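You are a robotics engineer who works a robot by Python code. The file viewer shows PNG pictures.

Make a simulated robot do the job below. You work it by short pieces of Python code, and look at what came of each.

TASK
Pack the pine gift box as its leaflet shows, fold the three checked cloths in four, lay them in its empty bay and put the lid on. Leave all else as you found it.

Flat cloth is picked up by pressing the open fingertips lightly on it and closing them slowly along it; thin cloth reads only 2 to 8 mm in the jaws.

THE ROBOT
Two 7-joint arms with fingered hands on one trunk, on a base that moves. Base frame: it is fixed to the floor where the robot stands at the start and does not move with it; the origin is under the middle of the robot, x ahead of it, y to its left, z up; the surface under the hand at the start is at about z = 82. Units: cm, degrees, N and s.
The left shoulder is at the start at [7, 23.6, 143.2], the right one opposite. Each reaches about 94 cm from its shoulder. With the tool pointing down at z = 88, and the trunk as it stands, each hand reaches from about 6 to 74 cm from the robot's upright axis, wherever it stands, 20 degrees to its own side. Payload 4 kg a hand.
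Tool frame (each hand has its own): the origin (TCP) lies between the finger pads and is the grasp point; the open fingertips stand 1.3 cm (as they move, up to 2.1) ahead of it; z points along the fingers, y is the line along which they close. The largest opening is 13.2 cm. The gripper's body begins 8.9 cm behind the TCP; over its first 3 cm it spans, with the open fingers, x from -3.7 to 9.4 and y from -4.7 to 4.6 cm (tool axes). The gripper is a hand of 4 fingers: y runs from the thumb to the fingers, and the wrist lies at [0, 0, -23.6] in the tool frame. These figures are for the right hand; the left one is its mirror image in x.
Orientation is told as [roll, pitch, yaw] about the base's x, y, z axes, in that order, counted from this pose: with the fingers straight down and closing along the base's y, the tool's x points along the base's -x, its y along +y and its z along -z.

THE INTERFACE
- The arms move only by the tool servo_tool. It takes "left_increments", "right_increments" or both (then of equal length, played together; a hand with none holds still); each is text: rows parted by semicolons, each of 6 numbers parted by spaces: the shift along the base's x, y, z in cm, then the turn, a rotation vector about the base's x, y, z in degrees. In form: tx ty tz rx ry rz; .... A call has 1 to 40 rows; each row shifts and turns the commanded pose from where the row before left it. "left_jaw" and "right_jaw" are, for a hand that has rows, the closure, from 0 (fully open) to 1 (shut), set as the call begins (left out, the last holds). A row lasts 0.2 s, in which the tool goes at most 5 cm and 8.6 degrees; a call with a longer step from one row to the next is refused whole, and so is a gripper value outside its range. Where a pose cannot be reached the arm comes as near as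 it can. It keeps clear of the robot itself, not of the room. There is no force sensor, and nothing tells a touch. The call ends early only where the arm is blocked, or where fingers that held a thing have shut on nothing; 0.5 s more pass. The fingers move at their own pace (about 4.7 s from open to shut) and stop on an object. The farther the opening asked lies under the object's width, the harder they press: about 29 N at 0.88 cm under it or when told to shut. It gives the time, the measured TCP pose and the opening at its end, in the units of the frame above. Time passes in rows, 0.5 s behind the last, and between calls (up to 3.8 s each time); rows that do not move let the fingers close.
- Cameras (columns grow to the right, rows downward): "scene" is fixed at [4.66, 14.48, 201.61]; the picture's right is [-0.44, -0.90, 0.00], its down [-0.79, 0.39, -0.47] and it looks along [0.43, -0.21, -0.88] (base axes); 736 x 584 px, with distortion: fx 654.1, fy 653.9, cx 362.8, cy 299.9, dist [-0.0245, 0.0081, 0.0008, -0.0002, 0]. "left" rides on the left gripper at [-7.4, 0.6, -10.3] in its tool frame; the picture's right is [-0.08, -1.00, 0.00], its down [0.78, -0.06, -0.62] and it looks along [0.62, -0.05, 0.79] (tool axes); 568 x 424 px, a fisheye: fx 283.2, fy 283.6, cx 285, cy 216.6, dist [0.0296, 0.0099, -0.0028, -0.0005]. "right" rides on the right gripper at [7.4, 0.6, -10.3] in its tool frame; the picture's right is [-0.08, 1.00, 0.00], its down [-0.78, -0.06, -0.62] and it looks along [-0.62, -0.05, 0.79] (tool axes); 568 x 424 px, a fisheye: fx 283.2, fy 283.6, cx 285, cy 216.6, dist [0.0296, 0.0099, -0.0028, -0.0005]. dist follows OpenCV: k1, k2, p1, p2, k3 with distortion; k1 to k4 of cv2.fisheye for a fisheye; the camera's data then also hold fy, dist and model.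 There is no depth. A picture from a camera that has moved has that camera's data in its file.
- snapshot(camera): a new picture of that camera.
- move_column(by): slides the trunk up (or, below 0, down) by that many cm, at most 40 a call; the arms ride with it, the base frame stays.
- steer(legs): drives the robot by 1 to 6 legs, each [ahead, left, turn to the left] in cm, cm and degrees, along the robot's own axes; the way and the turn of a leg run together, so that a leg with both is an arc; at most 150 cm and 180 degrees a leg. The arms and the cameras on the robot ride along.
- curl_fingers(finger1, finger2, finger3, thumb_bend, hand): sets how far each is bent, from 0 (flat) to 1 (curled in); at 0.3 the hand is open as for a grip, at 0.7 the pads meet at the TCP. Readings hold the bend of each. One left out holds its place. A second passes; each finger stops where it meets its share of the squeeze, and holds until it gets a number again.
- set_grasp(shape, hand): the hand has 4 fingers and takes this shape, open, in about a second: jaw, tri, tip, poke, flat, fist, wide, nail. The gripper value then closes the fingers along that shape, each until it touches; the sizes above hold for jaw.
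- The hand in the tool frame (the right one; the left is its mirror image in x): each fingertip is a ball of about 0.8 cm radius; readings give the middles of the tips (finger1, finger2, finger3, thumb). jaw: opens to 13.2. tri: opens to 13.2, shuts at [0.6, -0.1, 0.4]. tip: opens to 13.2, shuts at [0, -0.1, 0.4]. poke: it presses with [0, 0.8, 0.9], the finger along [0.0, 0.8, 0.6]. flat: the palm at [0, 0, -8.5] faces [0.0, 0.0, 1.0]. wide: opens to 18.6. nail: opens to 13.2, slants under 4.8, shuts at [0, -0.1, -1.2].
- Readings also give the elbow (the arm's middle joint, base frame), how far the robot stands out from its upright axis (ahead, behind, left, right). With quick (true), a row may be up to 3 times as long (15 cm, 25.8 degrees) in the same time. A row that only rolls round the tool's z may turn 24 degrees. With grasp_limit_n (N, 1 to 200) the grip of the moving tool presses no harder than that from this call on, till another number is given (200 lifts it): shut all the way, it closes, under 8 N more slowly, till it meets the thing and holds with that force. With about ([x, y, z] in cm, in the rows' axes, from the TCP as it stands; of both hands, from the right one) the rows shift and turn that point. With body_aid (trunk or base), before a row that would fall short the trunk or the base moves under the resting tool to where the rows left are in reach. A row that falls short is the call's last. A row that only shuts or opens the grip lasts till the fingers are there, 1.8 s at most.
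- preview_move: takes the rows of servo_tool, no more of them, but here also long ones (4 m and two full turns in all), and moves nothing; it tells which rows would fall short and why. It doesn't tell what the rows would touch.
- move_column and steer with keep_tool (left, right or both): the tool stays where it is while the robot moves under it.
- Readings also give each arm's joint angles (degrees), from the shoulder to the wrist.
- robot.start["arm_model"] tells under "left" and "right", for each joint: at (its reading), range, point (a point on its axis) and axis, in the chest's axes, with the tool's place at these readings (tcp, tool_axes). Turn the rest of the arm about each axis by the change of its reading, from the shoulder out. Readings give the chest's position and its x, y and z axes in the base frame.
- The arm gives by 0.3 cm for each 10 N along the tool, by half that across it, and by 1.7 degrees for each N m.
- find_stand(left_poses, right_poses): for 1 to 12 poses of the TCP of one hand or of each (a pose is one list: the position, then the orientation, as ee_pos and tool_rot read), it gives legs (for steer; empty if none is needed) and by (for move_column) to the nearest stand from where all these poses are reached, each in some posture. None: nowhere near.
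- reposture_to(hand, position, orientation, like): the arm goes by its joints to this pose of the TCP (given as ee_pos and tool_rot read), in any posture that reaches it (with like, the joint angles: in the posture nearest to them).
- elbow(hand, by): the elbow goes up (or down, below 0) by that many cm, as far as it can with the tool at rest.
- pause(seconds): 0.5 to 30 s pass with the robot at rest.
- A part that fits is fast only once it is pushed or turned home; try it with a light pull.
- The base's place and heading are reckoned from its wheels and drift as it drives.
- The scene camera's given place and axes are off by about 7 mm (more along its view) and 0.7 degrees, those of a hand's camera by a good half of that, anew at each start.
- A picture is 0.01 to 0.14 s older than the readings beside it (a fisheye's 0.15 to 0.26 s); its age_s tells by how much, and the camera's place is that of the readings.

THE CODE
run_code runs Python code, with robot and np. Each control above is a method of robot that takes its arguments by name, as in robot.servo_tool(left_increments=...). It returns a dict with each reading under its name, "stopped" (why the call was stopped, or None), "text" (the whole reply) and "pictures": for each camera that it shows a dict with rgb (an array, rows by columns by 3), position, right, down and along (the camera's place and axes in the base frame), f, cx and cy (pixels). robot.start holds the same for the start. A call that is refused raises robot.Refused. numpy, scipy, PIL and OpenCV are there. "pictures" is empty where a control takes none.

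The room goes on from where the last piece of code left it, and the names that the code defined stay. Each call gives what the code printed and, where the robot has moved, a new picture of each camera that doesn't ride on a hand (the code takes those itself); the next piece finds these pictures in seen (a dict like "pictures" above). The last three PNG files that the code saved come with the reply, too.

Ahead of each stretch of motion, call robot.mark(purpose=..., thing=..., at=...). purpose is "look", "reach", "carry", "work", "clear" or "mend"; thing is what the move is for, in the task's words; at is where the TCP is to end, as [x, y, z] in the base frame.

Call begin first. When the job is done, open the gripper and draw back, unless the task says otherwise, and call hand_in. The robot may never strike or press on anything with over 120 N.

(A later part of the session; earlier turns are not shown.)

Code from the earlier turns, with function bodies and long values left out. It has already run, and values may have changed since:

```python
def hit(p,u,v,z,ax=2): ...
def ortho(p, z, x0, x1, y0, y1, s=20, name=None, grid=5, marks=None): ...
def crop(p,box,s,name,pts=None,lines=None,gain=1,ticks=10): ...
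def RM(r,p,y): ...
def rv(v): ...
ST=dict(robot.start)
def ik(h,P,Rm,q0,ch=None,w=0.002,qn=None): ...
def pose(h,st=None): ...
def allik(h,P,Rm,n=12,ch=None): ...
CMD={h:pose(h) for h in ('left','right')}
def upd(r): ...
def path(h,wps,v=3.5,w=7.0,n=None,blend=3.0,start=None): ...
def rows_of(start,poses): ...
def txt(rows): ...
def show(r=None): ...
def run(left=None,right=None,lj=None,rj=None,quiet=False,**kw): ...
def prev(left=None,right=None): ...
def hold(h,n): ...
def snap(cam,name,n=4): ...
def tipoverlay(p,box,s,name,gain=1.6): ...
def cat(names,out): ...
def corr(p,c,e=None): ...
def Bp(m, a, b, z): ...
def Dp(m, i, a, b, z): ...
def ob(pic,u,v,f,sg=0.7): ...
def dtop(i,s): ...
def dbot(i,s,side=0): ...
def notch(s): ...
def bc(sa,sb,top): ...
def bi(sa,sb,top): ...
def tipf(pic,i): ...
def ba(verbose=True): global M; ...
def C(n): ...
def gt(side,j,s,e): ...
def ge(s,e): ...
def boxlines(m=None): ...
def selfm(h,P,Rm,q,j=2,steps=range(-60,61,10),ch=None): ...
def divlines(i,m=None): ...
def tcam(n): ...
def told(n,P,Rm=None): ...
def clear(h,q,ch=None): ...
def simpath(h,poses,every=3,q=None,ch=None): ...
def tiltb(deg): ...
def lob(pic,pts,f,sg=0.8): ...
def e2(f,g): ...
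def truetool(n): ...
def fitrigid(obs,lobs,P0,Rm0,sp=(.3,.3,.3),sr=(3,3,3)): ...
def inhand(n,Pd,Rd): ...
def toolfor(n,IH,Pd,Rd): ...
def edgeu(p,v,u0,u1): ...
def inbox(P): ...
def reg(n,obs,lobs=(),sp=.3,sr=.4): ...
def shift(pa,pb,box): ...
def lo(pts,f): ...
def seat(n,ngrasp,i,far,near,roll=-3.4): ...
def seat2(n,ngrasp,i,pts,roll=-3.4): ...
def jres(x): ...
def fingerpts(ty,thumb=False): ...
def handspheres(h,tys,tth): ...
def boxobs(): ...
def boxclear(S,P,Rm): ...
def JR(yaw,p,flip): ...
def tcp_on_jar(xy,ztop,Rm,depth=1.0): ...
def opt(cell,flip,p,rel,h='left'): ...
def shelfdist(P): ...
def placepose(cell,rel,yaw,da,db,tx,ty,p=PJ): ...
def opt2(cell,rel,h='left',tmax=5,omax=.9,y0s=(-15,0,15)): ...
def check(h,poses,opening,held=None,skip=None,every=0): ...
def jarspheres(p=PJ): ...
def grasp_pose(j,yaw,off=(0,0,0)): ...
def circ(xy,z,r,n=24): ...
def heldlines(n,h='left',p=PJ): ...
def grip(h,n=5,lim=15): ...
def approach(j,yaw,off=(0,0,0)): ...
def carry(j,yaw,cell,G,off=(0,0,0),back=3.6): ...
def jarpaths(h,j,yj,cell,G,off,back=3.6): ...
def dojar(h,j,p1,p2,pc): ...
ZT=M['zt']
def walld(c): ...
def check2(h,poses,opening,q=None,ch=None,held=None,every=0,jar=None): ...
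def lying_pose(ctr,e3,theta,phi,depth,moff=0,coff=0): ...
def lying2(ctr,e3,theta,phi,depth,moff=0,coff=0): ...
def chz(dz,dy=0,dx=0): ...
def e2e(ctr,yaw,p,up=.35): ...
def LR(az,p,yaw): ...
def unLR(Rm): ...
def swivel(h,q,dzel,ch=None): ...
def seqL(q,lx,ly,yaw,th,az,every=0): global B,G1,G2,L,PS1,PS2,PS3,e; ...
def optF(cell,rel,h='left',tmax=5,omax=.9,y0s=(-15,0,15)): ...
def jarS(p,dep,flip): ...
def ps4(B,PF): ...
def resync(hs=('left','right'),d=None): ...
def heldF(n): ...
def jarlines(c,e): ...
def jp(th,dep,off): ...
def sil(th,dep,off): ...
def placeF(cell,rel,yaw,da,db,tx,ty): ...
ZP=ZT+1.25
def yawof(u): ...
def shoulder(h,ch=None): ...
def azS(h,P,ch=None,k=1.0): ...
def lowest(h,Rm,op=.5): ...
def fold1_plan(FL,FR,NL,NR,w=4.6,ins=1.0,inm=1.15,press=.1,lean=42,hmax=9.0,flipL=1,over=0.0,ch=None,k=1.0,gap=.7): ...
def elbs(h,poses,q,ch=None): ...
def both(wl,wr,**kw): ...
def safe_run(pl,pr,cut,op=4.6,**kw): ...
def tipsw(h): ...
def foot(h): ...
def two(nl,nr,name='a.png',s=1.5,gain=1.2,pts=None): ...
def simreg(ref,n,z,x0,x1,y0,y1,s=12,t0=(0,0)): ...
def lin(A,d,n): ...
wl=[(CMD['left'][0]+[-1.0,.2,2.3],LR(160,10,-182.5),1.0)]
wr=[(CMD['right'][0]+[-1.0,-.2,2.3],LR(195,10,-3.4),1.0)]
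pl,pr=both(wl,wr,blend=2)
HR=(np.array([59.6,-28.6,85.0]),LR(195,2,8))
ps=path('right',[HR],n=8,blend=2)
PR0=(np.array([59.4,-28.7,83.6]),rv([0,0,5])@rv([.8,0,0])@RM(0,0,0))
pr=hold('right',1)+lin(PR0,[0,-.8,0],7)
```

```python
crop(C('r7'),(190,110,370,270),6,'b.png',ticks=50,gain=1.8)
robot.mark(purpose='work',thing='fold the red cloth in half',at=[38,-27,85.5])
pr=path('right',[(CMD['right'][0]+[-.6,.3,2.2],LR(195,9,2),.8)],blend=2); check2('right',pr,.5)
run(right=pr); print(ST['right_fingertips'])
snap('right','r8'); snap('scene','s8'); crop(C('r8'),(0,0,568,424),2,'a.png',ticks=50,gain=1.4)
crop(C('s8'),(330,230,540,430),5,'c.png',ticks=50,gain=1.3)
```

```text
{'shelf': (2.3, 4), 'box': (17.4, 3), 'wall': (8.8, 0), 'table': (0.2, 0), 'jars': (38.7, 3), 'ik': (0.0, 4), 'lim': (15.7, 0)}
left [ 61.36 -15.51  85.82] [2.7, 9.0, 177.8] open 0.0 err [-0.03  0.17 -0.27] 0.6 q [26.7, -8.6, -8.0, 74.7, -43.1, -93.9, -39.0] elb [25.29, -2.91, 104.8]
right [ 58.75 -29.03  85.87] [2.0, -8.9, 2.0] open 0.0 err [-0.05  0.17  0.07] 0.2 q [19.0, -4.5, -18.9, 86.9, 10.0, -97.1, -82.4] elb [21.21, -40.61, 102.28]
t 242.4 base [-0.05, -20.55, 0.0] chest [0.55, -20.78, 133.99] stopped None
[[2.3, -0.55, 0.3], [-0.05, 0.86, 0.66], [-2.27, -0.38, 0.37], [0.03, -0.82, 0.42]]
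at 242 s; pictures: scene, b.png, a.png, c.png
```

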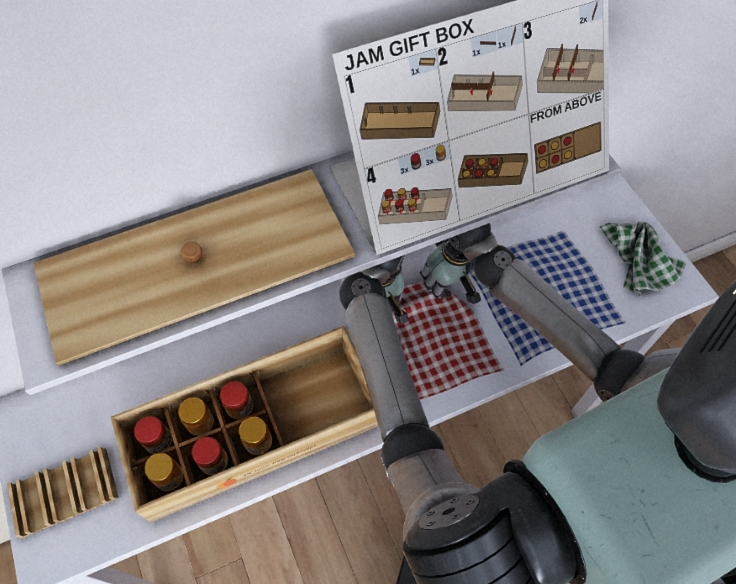

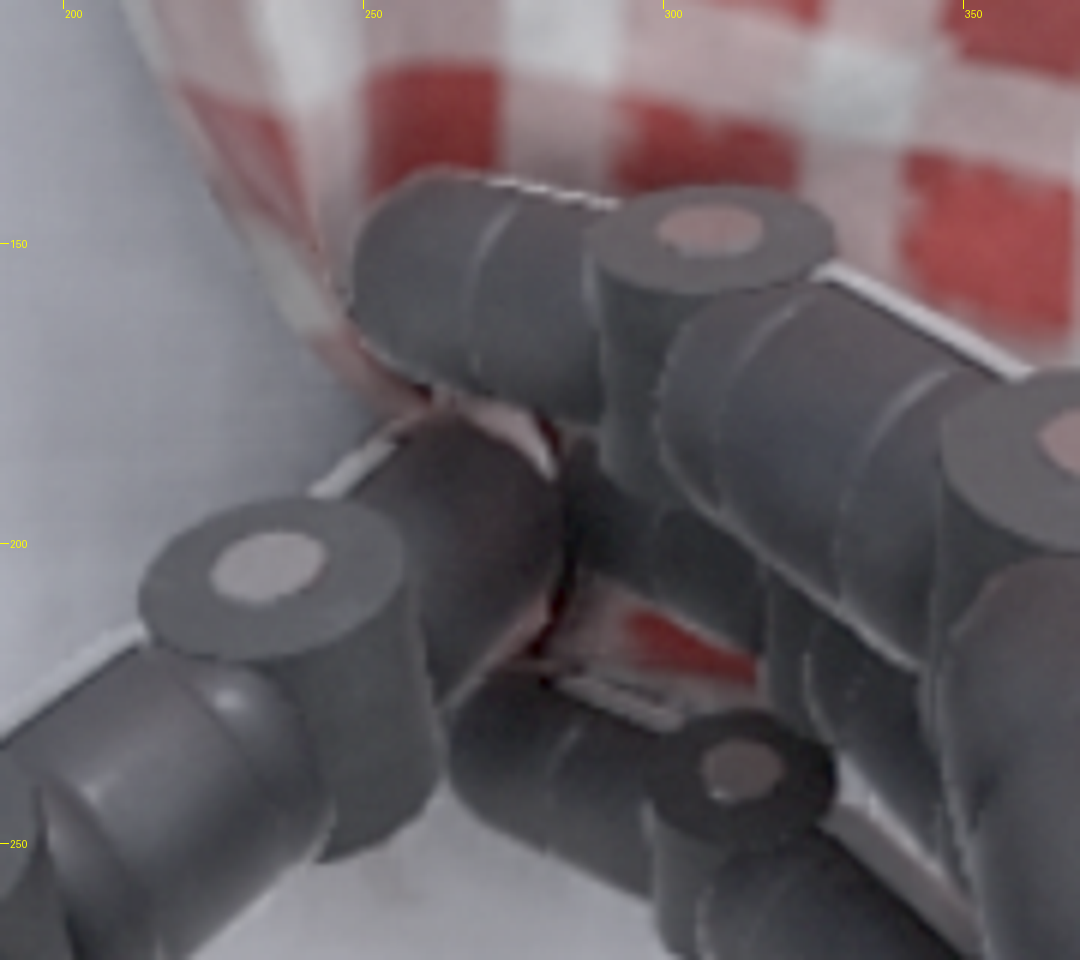

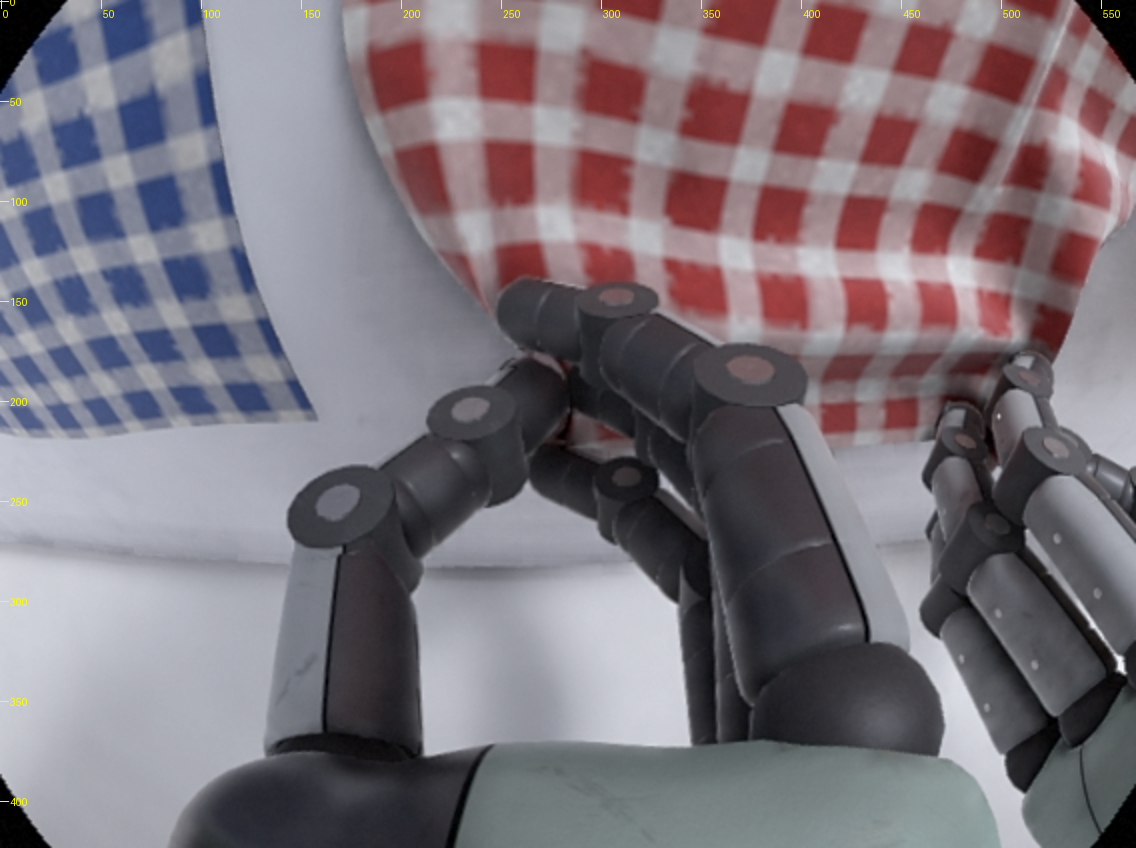

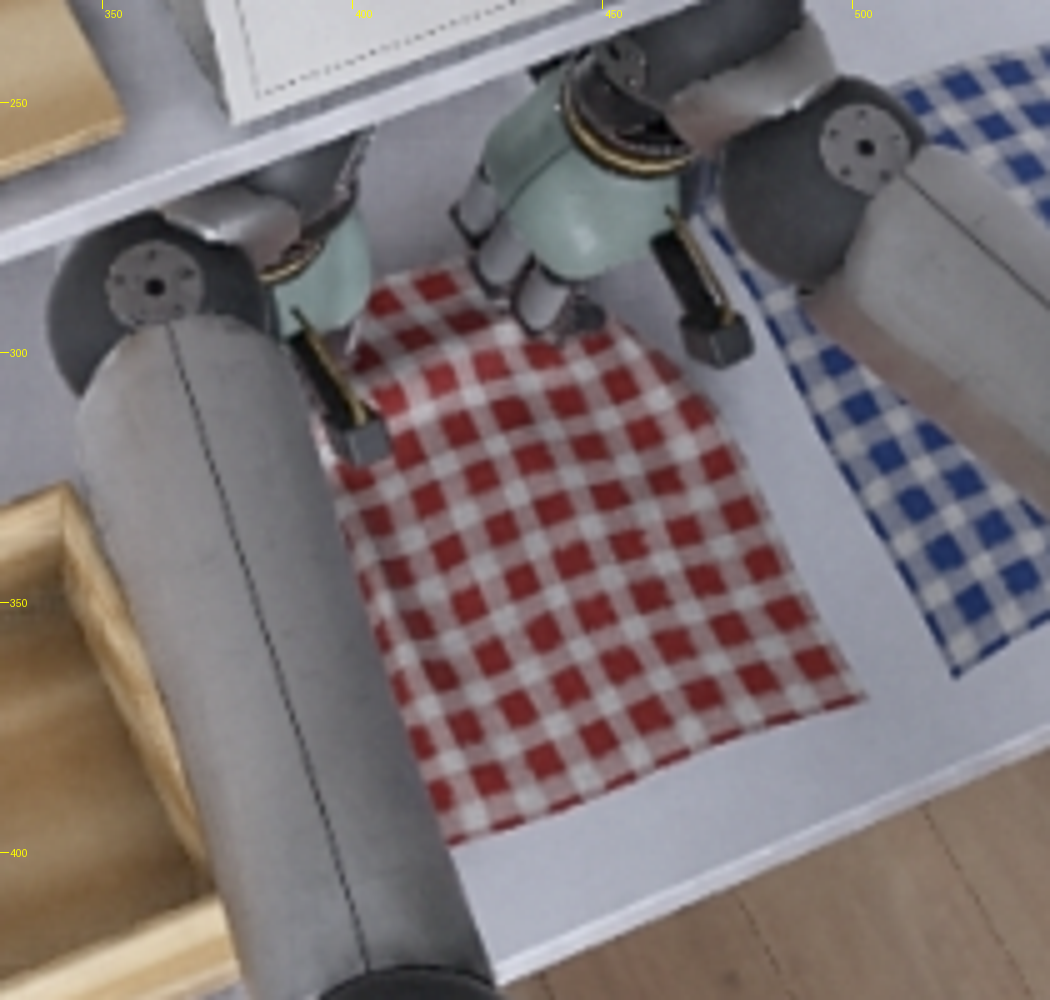

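```python
ortho(C('s8'),ZT+.2,32,68,-40,-2,s=26,name='b.png',grid=2)
NR=hit(C('s8'),503,369.2,ZT+.2); N2=hit(C('s8'),420,398.5,ZT+.2); print(NR,N2)
TOLD=np.array([.1,-.45,0])
NRt=(NR+TOLD)[:2]; un=(N2-NR)[:2]; un/=np.linalg.norm(un); mn=np.array([-un[1],un[0]]); print(un,mn)
peR=NRt+un*3.0-mn*1.9; peL=NRt+un*16.5-mn*1.0
p1L=CMD['left'][0][:2]; p1R=CMD['right'][0][:2]; print(p1L,p1R,peL,peR,np.linalg.norm(p1L-p1R),np.linalg.norm(peL-peR))
def carry_wps(h,p1,pe,yaw0,yn,fl,lean=42,hmax=9,gap=.9,k=.9,v=1.6):
    O=lambda P,p,y:LR(azS(h,P,None,k),p,y-180*fl); mid=lambda t:p1+(pe-p1)*t
    W=lambda t,z,l:(np.r_[mid(t),z],O(mid(t),l,yaw0+(yn-yaw0)*t),v)
    Re=O(pe,lean,yn); E=np.r_[pe-(Re@[0,0,.45])[:2],ZT+gap+lowest(h,Re)]
    return [W(.2,ZP+hmax*.62,27),W(.48,ZP+hmax,38),W(.78,ZP+hmax*.68,lean),(E,Re,1.2)]
yn=yawof(un)-90
WL=carry_wps('left',p1L,peL,-2,yn,1); WR=carry_wps('right',p1R,peR,2,yn,0)
pl,pr=both(WL,WR); check2('left',pl,.5); check2('right',pr,.5); print(len(pl),[round(float(np.linalg.norm(a[0]-b[0])),1) for a,b in zip(pl,pr)])
```

```text
[ 37.9  -31.42  82.46] [ 40.03 -13.93  82.46]
[0.12 0.99] [-0.99  0.12]
[ 61.39 -15.68] [ 58.8 -29.2] [ 40.99 -15.62] [ 40.25 -29.13] 13.763041049744537 13.529966740535617
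{'shelf': (1.5, 2), 'box': (2.6, 3), 'wall': (8.7, 0), 'table': (0.9, 19), 'jars': (23.3, 12), 'ik': (0.0, 19), 'q6': (93, 0), 'lim': (14.6, 0)}
{'shelf': (1.6, 2), 'box': (17.4, 0), 'wall': (10.6, 0), 'table': (0.9, 19), 'jars': (38.7, 0), 'ik': (0.0, 19), 'q6': (96, 0), 'lim': (15.6, 13)}
20 [13.8, 13.7, 13.7, 13.7, 13.7, 13.7, 13.6, 13.6, 13.6, 13.6, 13.6, 13.6, 13.6, 13.6, 13.6, 13.7, 13.7, 13.8, 13.8, 13.8]
at 242 s; pictures: b.png
```

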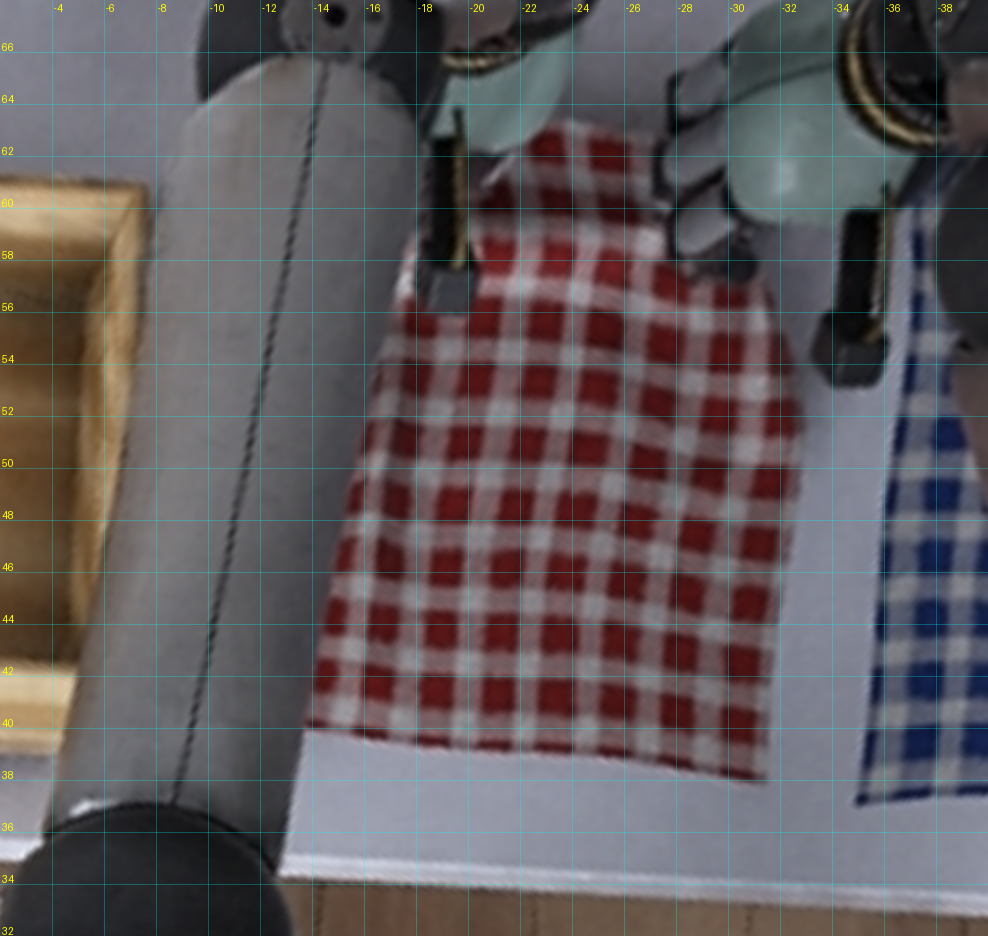

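```python
pl,pr=both(WL[:3],WR[:3])
safe_run(pl,pr,3); print(ST['left_fingertips'],ST['right_fingertips'])
snap('left','l9'); snap('right','r9'); snap('scene','s9'); two('l9','r9',gain=1.3)
crop(C('s9'),(330,230,560,450),5,'c.png',ticks=50,gain=1.3)
```

```text
left [ 45.44 -15.51  89.35] [14.5, 39.4, 179.4] open 0.0 err [-0.04  0.12 -0.28] 0.5 q [9.8, 38.1, -56.6, 125.5, 0.1, -65.8, -27.3] elb [13.7, 22.09, 105.8]
right [ 44.29 -28.95  89.64] [20.7, -37.6, -11.6] open 0.0 err [-0.04  0.19  0.01] 0.5 q [-24.6, 2.0, -20.7, 128.9, 10.1, -62.2, -79.1] elb [-4.68, -44.41, 101.2]
t 247.7 base [-0.05, -20.54, 0.0] chest [0.28, -20.72, 134.0] stopped None
[[-2.32, -0.77, 0.1], [0.0, 0.68, 0.81], [2.24, -0.79, 0.13], [-0.02, -0.84, 0.16]] [[2.3, -0.55, 0.3], [-0.05, 0.86, 0.66], [-2.27, -0.38, 0.37], [0.03, -0.82, 0.42]]
at 248 s; pictures: scene, a.png, c.png
```

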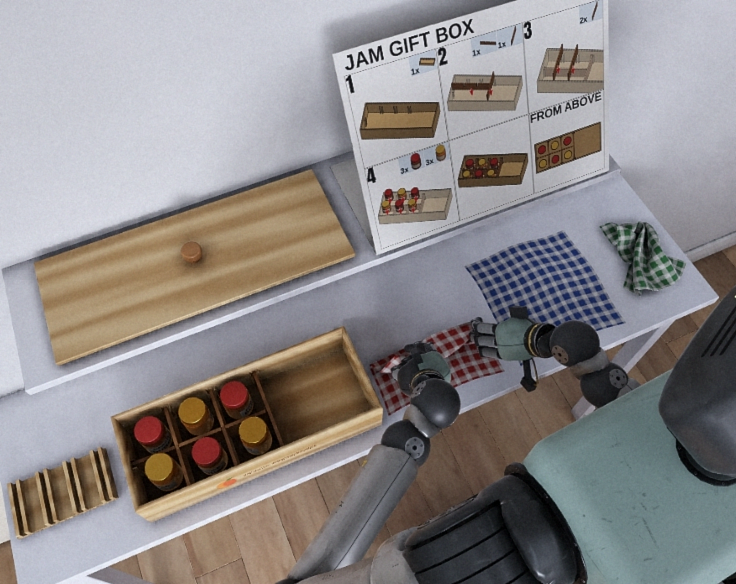

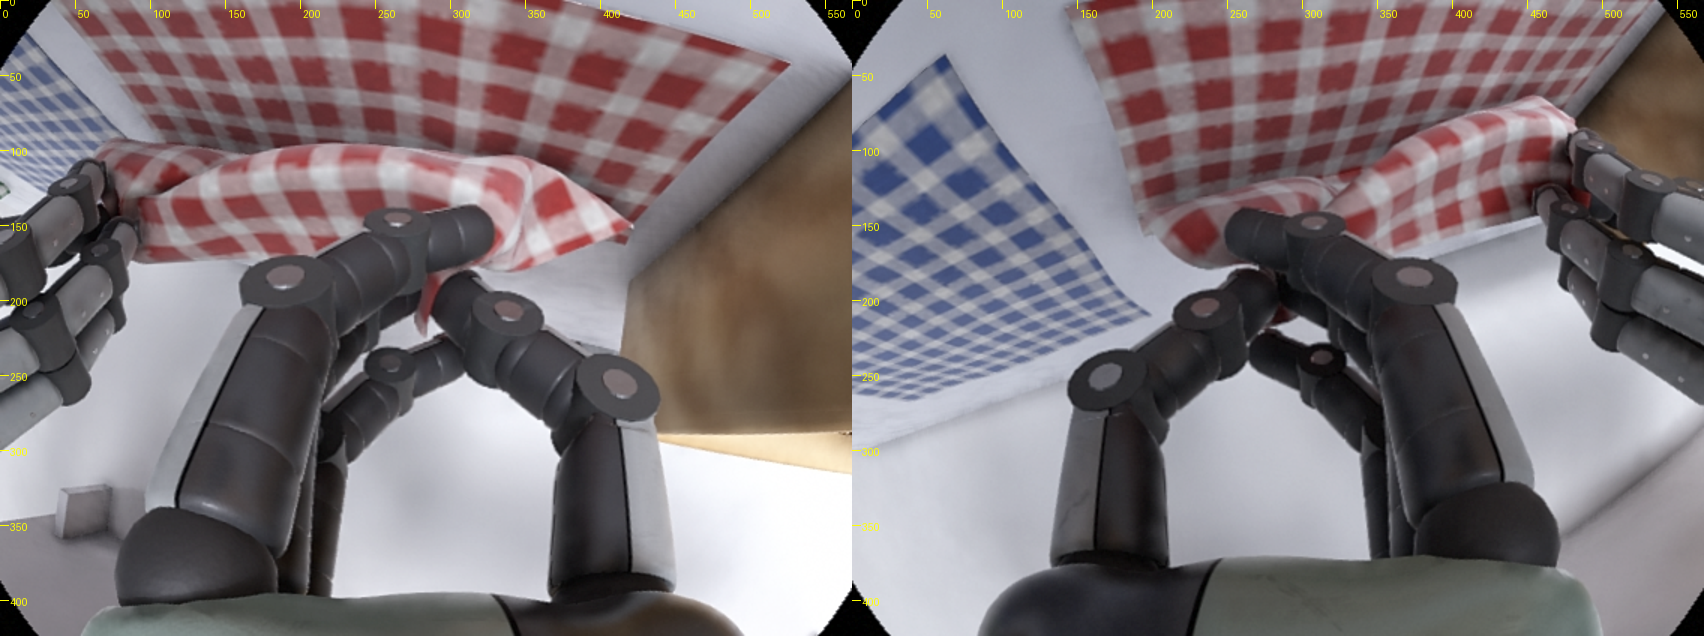

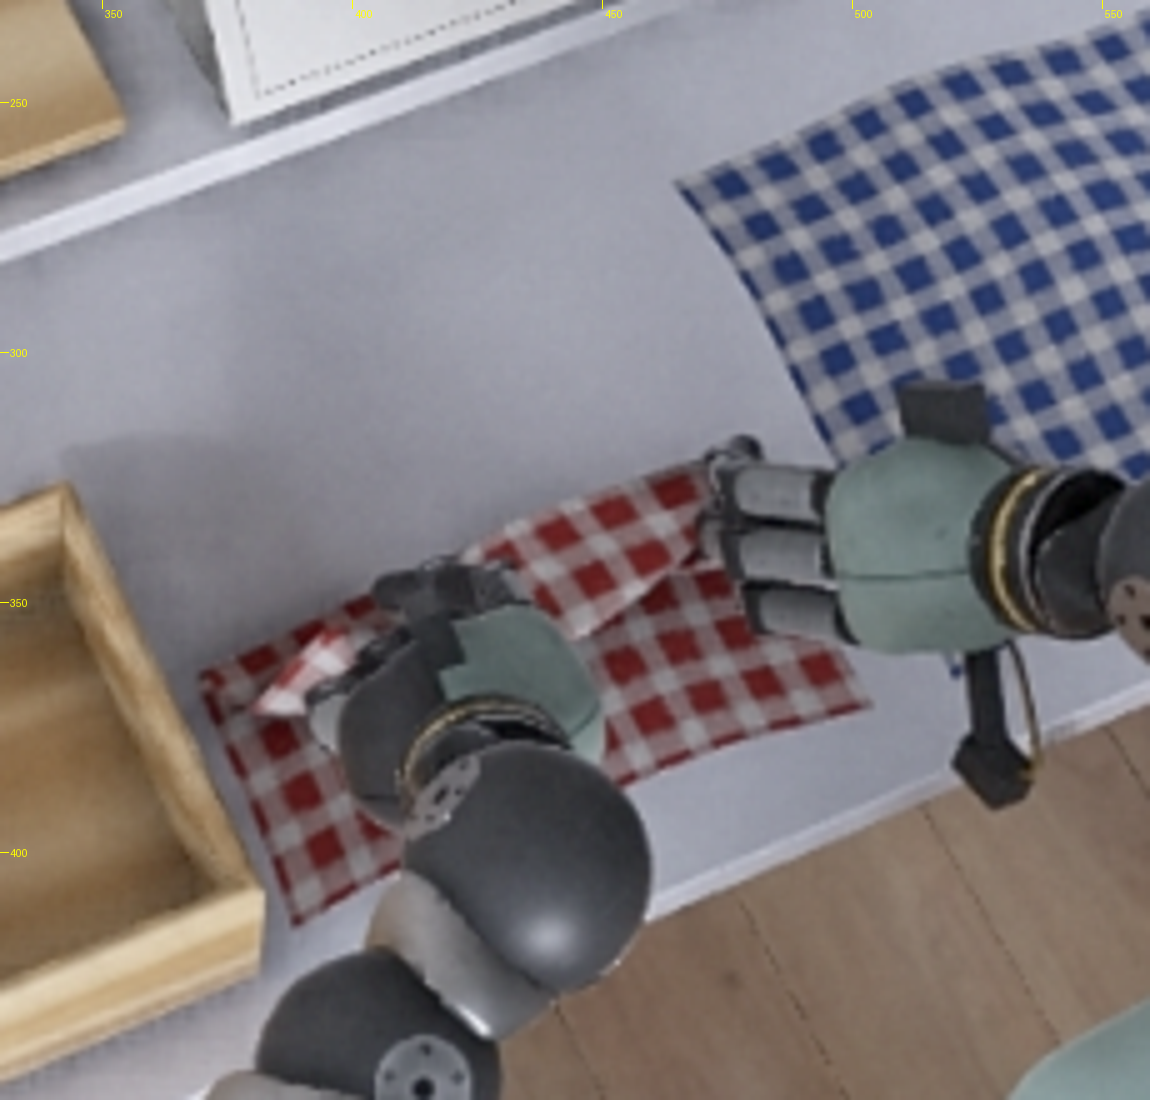

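```python
ortho(C('s9'),ZT+.2,32,56,-38,-2,s=34,name='b.png',grid=2)
ortho(C('r9'),ZT+.2,32,56,-38,-2,s=34,name='c.png',grid=2)
ortho(C('l9'),ZT+.2,32,56,-38,-2,s=34,name='a.png',grid=2)
```

```text
at 248 s; pictures: b.png, c.png, a.png
```

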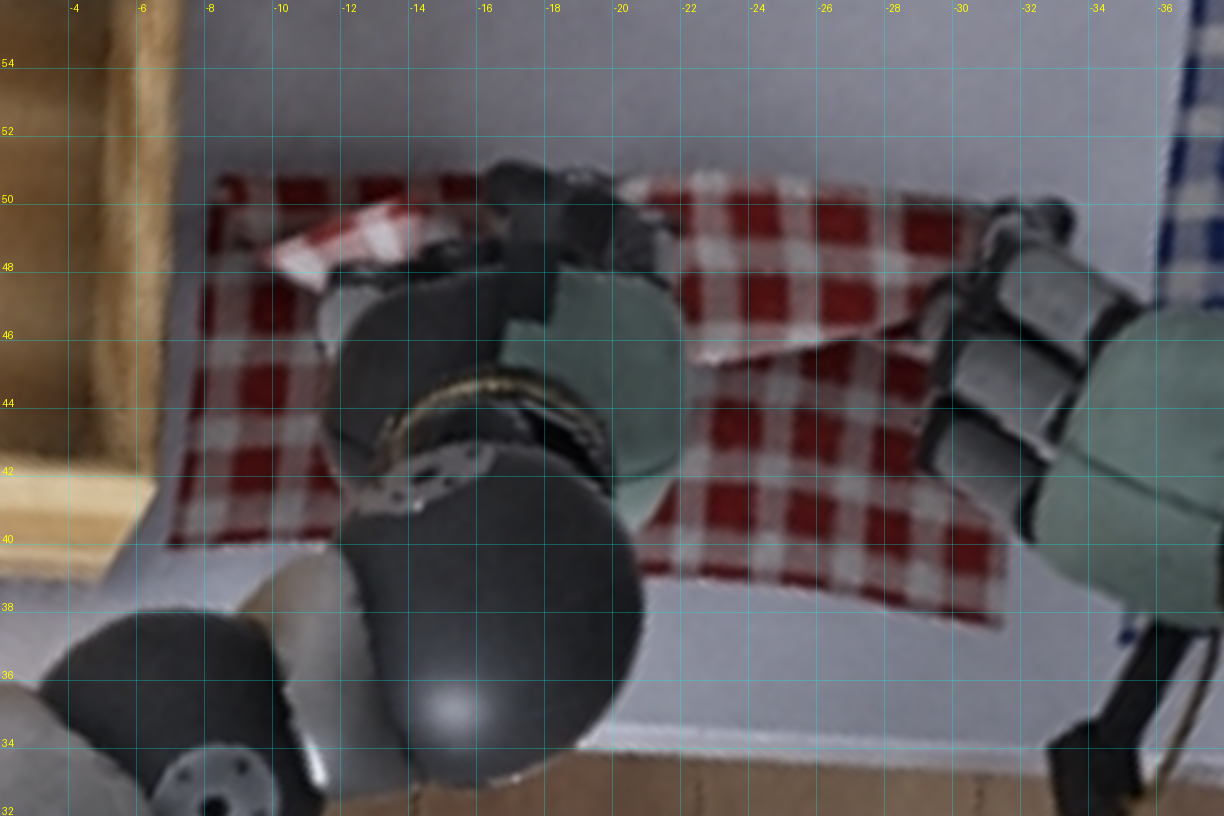

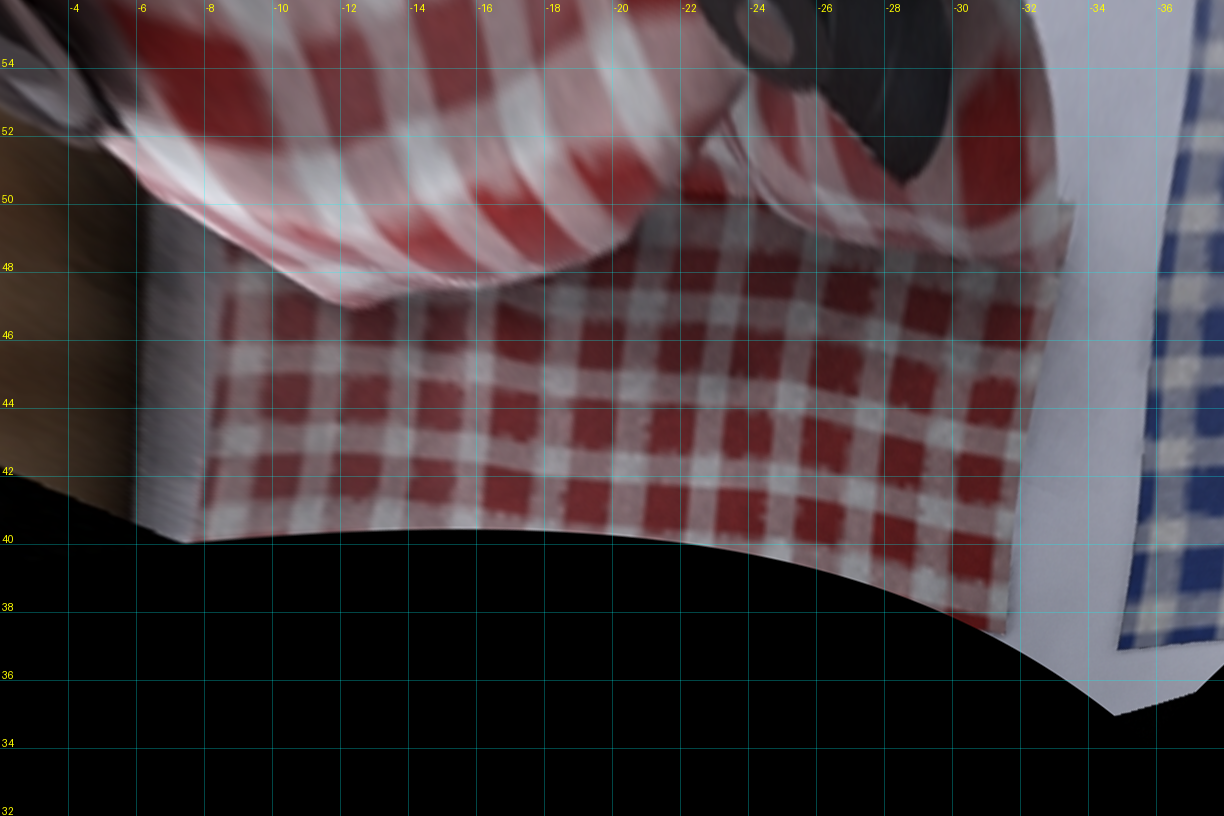

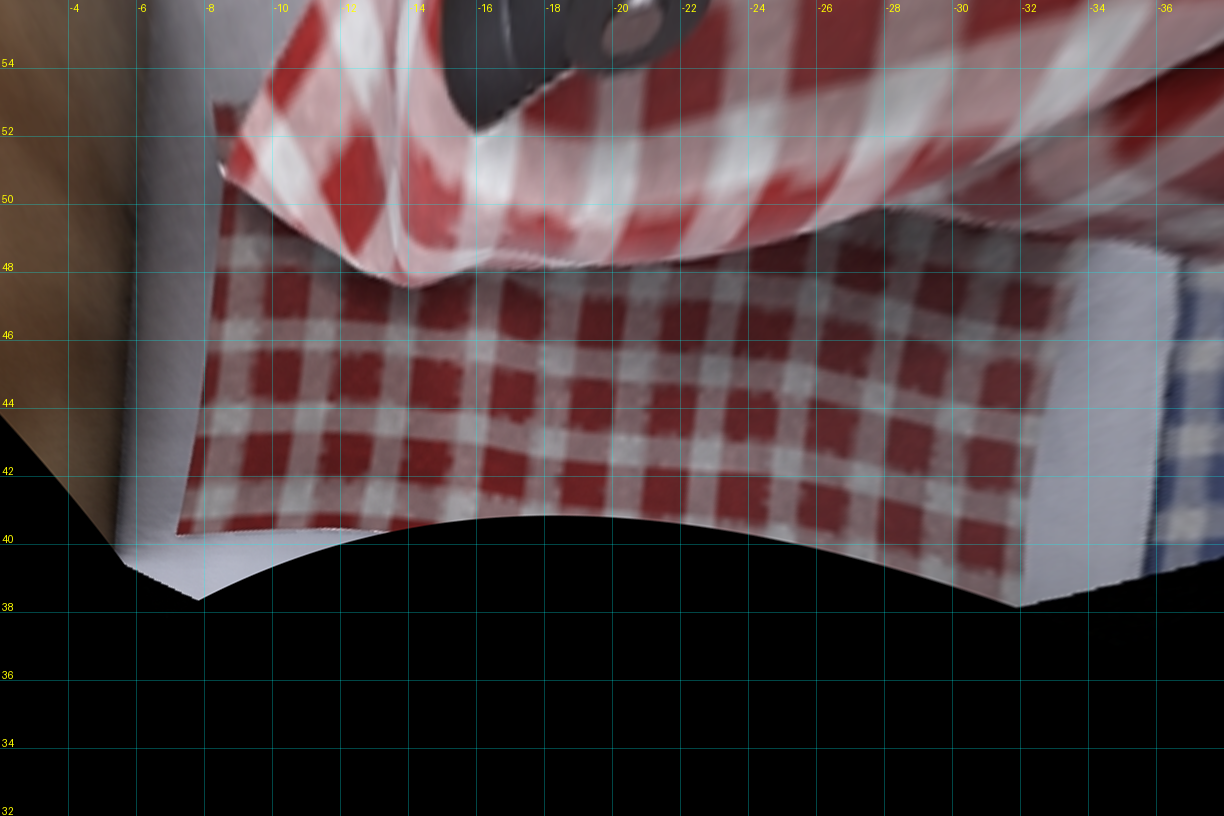

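```python
def endpose(h,xy,az,lean,yaw,gap=.9):
    Re=LR(az,lean,yaw); return np.r_[np.array(xy)-(Re@[0,0,.45])[:2],ZT+gap+lowest(h,Re)],Re
EL=endpose('left',(41.3,-15.2),166,74,-186); ER=endpose('right',(40.7,-28.8),186,74,-6)
print(EL[0],ER[0])
pl,pr=both([([42.6,-15.4,88.3],LR(162,60,-186),1.2),(EL[0],EL[1],1.0)],[([41.9,-29,88.3],LR(195,60,-6),1.2),(ER[0],ER[1],1.0)],w=5)
check2('left',pl,.5,every=4); check2('right',pr,.5,every=4)
print(prev(left=pl,right=pr) if 'prev' in globals() else '')
```

```text
[ 40.88 -15.1   86.15] [ 40.27 -28.85  86.05]
0 [ 45.38 -15.62  89.59] [ 10.  39. -58. 125.   3. -64. -28.] hb1.52.3 {'shelf': 17.2, 'box': 2.8, 'wall': 25.0, 'table': 4.9, 'lim': 18.6, 'jars': 23.3}
4 [ 43.25 -15.45  88.57] [  6.  38. -75. 122.  49. -45. -62.] hb1.52.3 {'shelf': 22.5, 'box': 2.7, 'wall': 27.5, 'table': 3.6, 'lim': 21.6, 'jars': 23.4}
8 [ 41.18 -15.15  86.52] [ -0.  34. -80. 110.  62. -18. -67.] hb1.52.3 {'shelf': 28.9, 'box': 2.7, 'wall': 30.1, 'table': -1.5, 'lim': 22.1, 'jars': 23.8}
10 [ 40.88 -15.1   86.15] [ -1.  33. -80. 108.  63. -14. -66.] hb1.52.3 {'shelf': 29.9, 'box': 2.8, 'wall': 30.5, 'table': -2.4, 'lim': 20.6, 'jars': 23.9}
{'shelf': (17.2, 0), 'box': (2.7, 2), 'wall': (25.0, 0), 'table': (-2.4, 10), 'jars': (23.3, 0), 'ik': (0.0, 10), 'q6': (64, 0), 'lim': (18.6, 0)}
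0 [ 44.24 -29.14  89.58] [-25.   2. -21. 128.  11. -61. -79.] hb-1.52.3 {'shelf': 17.1, 'box': 18.9, 'wall': 25.2, 'table': 5.1, 'lim': 15.7, 'jars': 39.6}
4 [ 42.31 -29.02  88.47] [-35.   5. -23. 125.  12. -33. -80.] hb-1.52.3 {'shelf': 22.4, 'box': 18.8, 'wall': 27.5, 'table': 3.7, 'lim': 18.6, 'jars': 39.7}
8 [ 40.54 -28.87  86.42] [-39.   3. -26. 114.  19.  -2. -86.] hb-1.52.3 {'shelf': 28.7, 'box': 18.4, 'wall': 29.8, 'table': -1.4, 'lim': 26.3, 'jars': 39.4}
10 [ 40.27 -28.85  86.05] [-39.   3. -27. 111.  20.   3. -87.] hb-1.52.3 {'shelf': 29.7, 'box': 18.3, 'wall': 30.2, 'table': -2.4, 'lim': 25.7, 'jars': 39.4}
{'shelf': (17.1, 0), 'box': (18.3, 10), 'wall': (25.2, 0), 'table': (-2.4, 10), 'jars': (39.4, 8), 'ik': (0.0, 10), 'q6': (61, 0), 'lim': (15.7, 0)}
every row is in reach
left fingertips at the last pose, as now bent (base frame): [[40.4, -14.4, 83.5], [41.5, -15.8, 85.7], [41.9, -14.2, 87.9], [41.2, -14.2, 85.7]]
right fingertips at the last pose, as now bent (base frame): [[39.9, -28.7, 83.7], [40.8, -27.8, 86.0], [41.2, -29.4, 88.1], [40.6, -29.4, 85.8]]
None
at 248 s; pictures: scene
```

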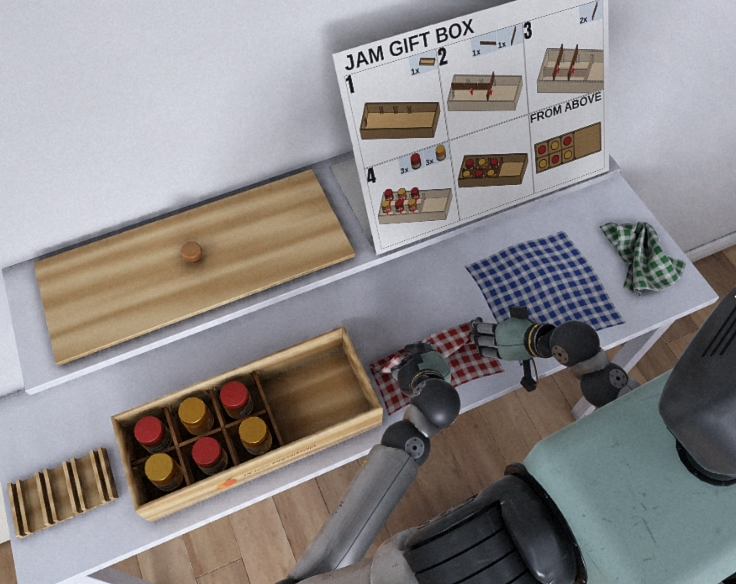

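```python
run(left=pl,right=pr)
snap('left','l10'); snap('right','r10'); snap('scene','s10'); two('l10','r10',gain=1.3)
ortho(C('s10'),ZT+.5,32,56,-38,-2,s=34,name='b.png',grid=2)
```

```text
left [ 40.78 -14.96  85.84] [25.6, 71.9, -167.1] open 0.0 err [-0.1   0.14 -0.31] 0.3 q [4.9, 32.9, -88.8, 106.9, 69.3, -16.5, -64.4] elb [9.8, 19.01, 103.3]
right [ 40.19 -28.67  86.03] [36.0, -70.3, -31.5] open 0.0 err [-0.08  0.18 -0.02] 0.3 q [-39.2, 3.4, -27.5, 111.5, 20.7, 3.5, -86.6] elb [-12.72, -45.02, 105.3]
t 250.4 base [-0.05, -20.55, 0.0] chest [0.19, -20.7, 133.97] stopped None
at 250 s; pictures: scene, a.png, b.png
```

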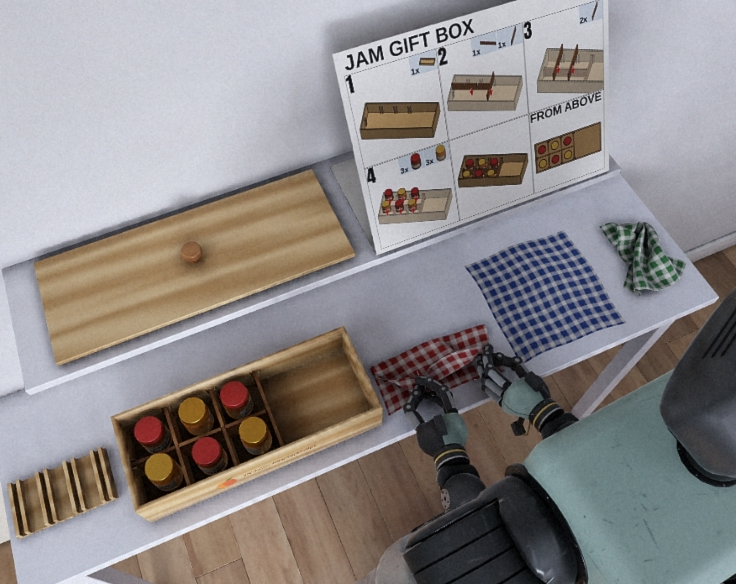

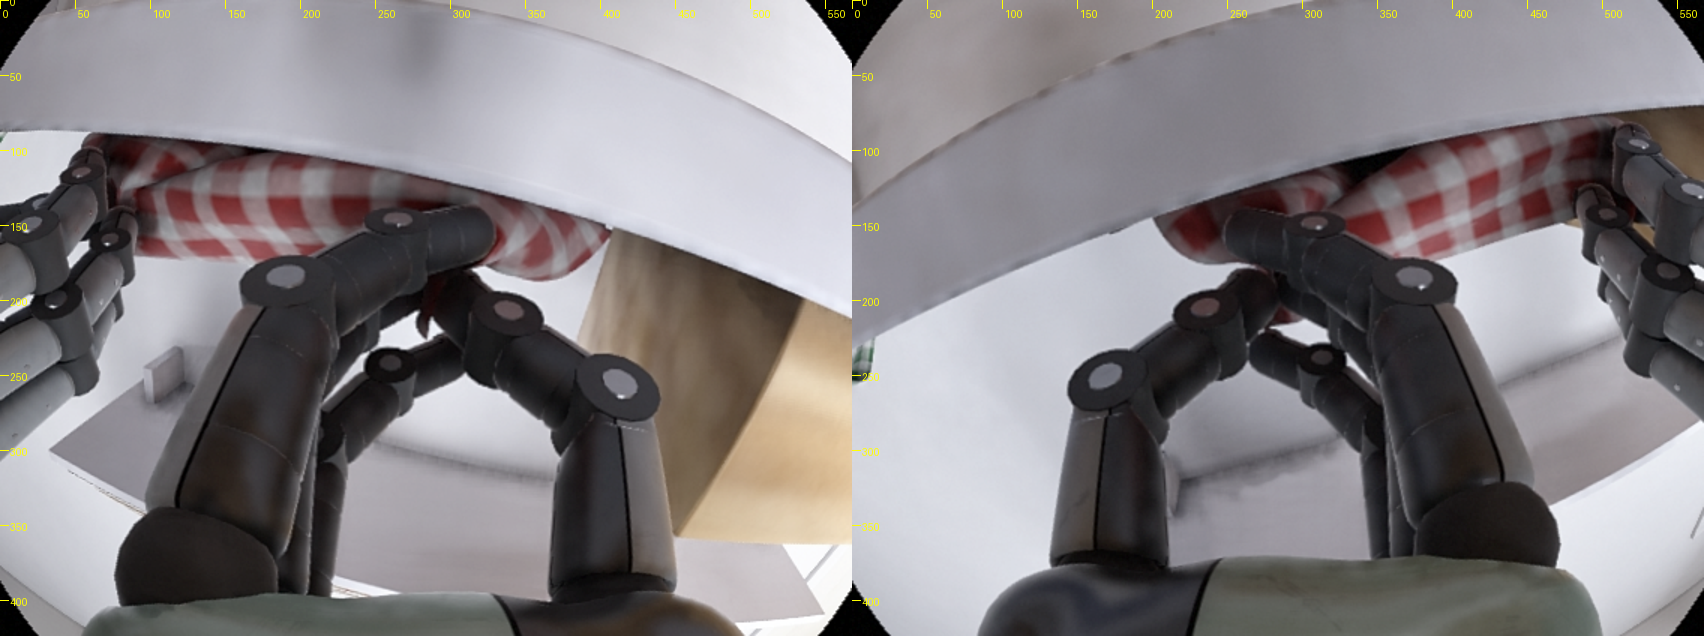

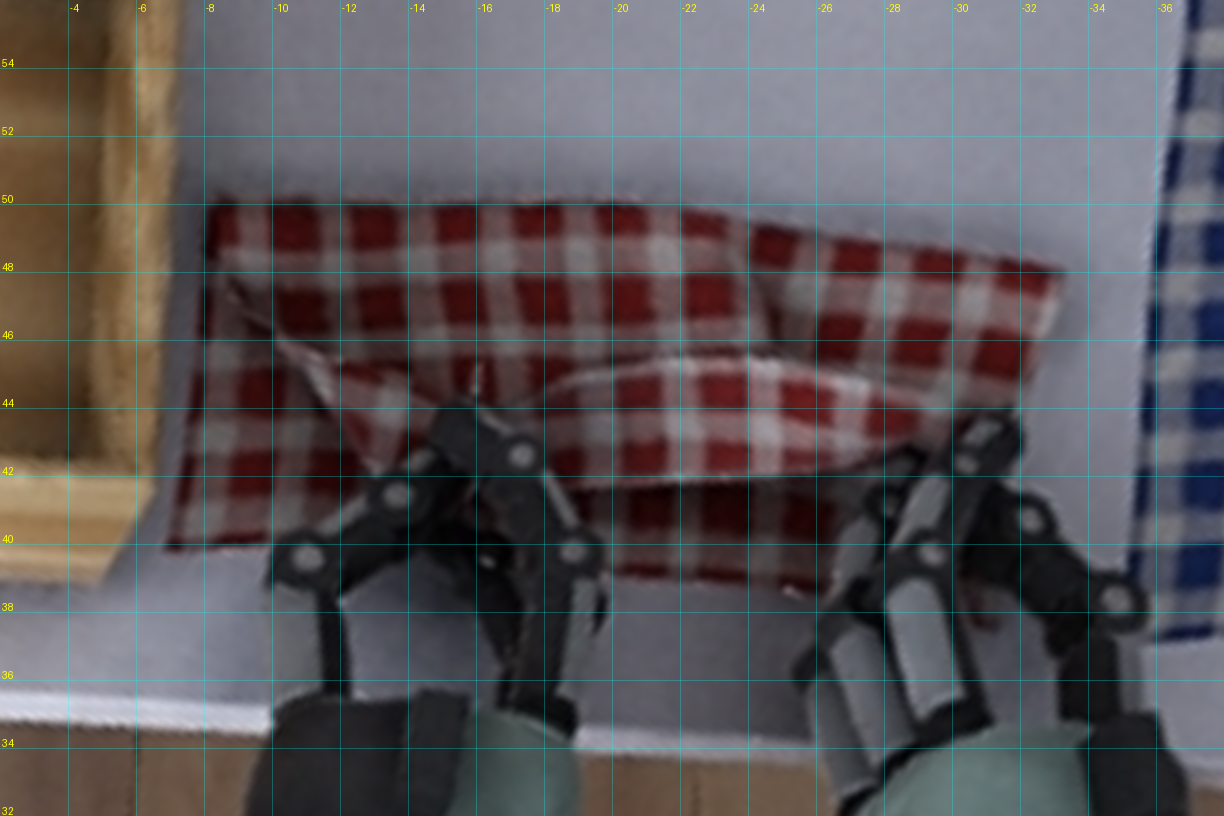

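```python
def edge_x(y): return 35.35+.06*(y+2)    # table's front edge (told frame)
def tabclear(h,poses,op=.5):
    ty=op/2+.8; S=handspheres(h,(ty,)*3,ty+.15); s=-1 if h=='left' else 1
    S=np.vstack([S,[[s*6.3,.6,-11,1.4]]]); out=[]
    for P,Rm in poses:
        c=S[:,:3]@Rm.T+P; dx=edge_x(c[:,1])-c[:,0]; dz=c[:,2]-ZT
        out.append((np.where((dx>0)|(dz>0),np.hypot(np.maximum(dx,0),np.maximum(dz,0)),np.maximum(dx,dz))-S[:,3]).min())
    return round(min(out),2)
EL=(np.array([41.9,-15.0,87.6]),LR(170,86,-186)); ER=(np.array([41.0,-28.8,87.4]),LR(182,86,-6))
pl,pr=both([EL+(.8,)],[ER+(.8,)],w=4,blend=2)
check2('left',pl,.5); check2('right',pr,.5); print(tabclear('left',pl),tabclear('right',pr),tabclear('left',pl[-1:],4))
```

```text
{'shelf': (30.0, 0), 'box': (2.7, 3), 'wall': (29.8, 5), 'table': (-3.5, 4), 'jars': (23.8, 2), 'ik': (0.0, 5), 'q6': (16, 0), 'lim': (7.7, 5)}
{'shelf': (29.7, 0), 'box': (17.9, 4), 'wall': (29.9, 4), 'table': (-3.6, 4), 'jars': (38.9, 4), 'ik': (0.0, 5), 'q6': (20, 5), 'lim': (23.9, 5)}
0.99 0.98 1.95
at 250 s; pictures: none, as the robot has not moved
```

```python
run(left=pl,right=pr)
snap('left','l11'); snap('right','r11'); snap('scene','s11'); two('l11','r11',gain=1.3)
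ortho(C('s11'),ZT+.5,32,56,-38,-2,s=34,name='b.png',grid=2)
```

```text
left [ 41.85 -14.91  87.36] [44.6, 83.9, -144.9] open 0.0 err [-0.05  0.09 -0.24] 0.6 q [-2.3, 26.6, -79.9, 98.1, 70.1, -0.3, -67.6] elb [6.4, 15.61, 101.6]
right [ 40.87 -28.56  87.48] [62.6, -81.2, -60.7] open 0.0 err [-0.13  0.24  0.08] 0.3 q [-36.8, 1.1, -28.5, 103.6, 23.8, 20.5, -88.8] elb [-11.5, -43.49, 104.5]
t 252.2 base [-0.05, -20.55, 0.0] chest [0.18, -20.71, 133.99] stopped None
at 252 s; pictures: scene, a.png, b.png
```

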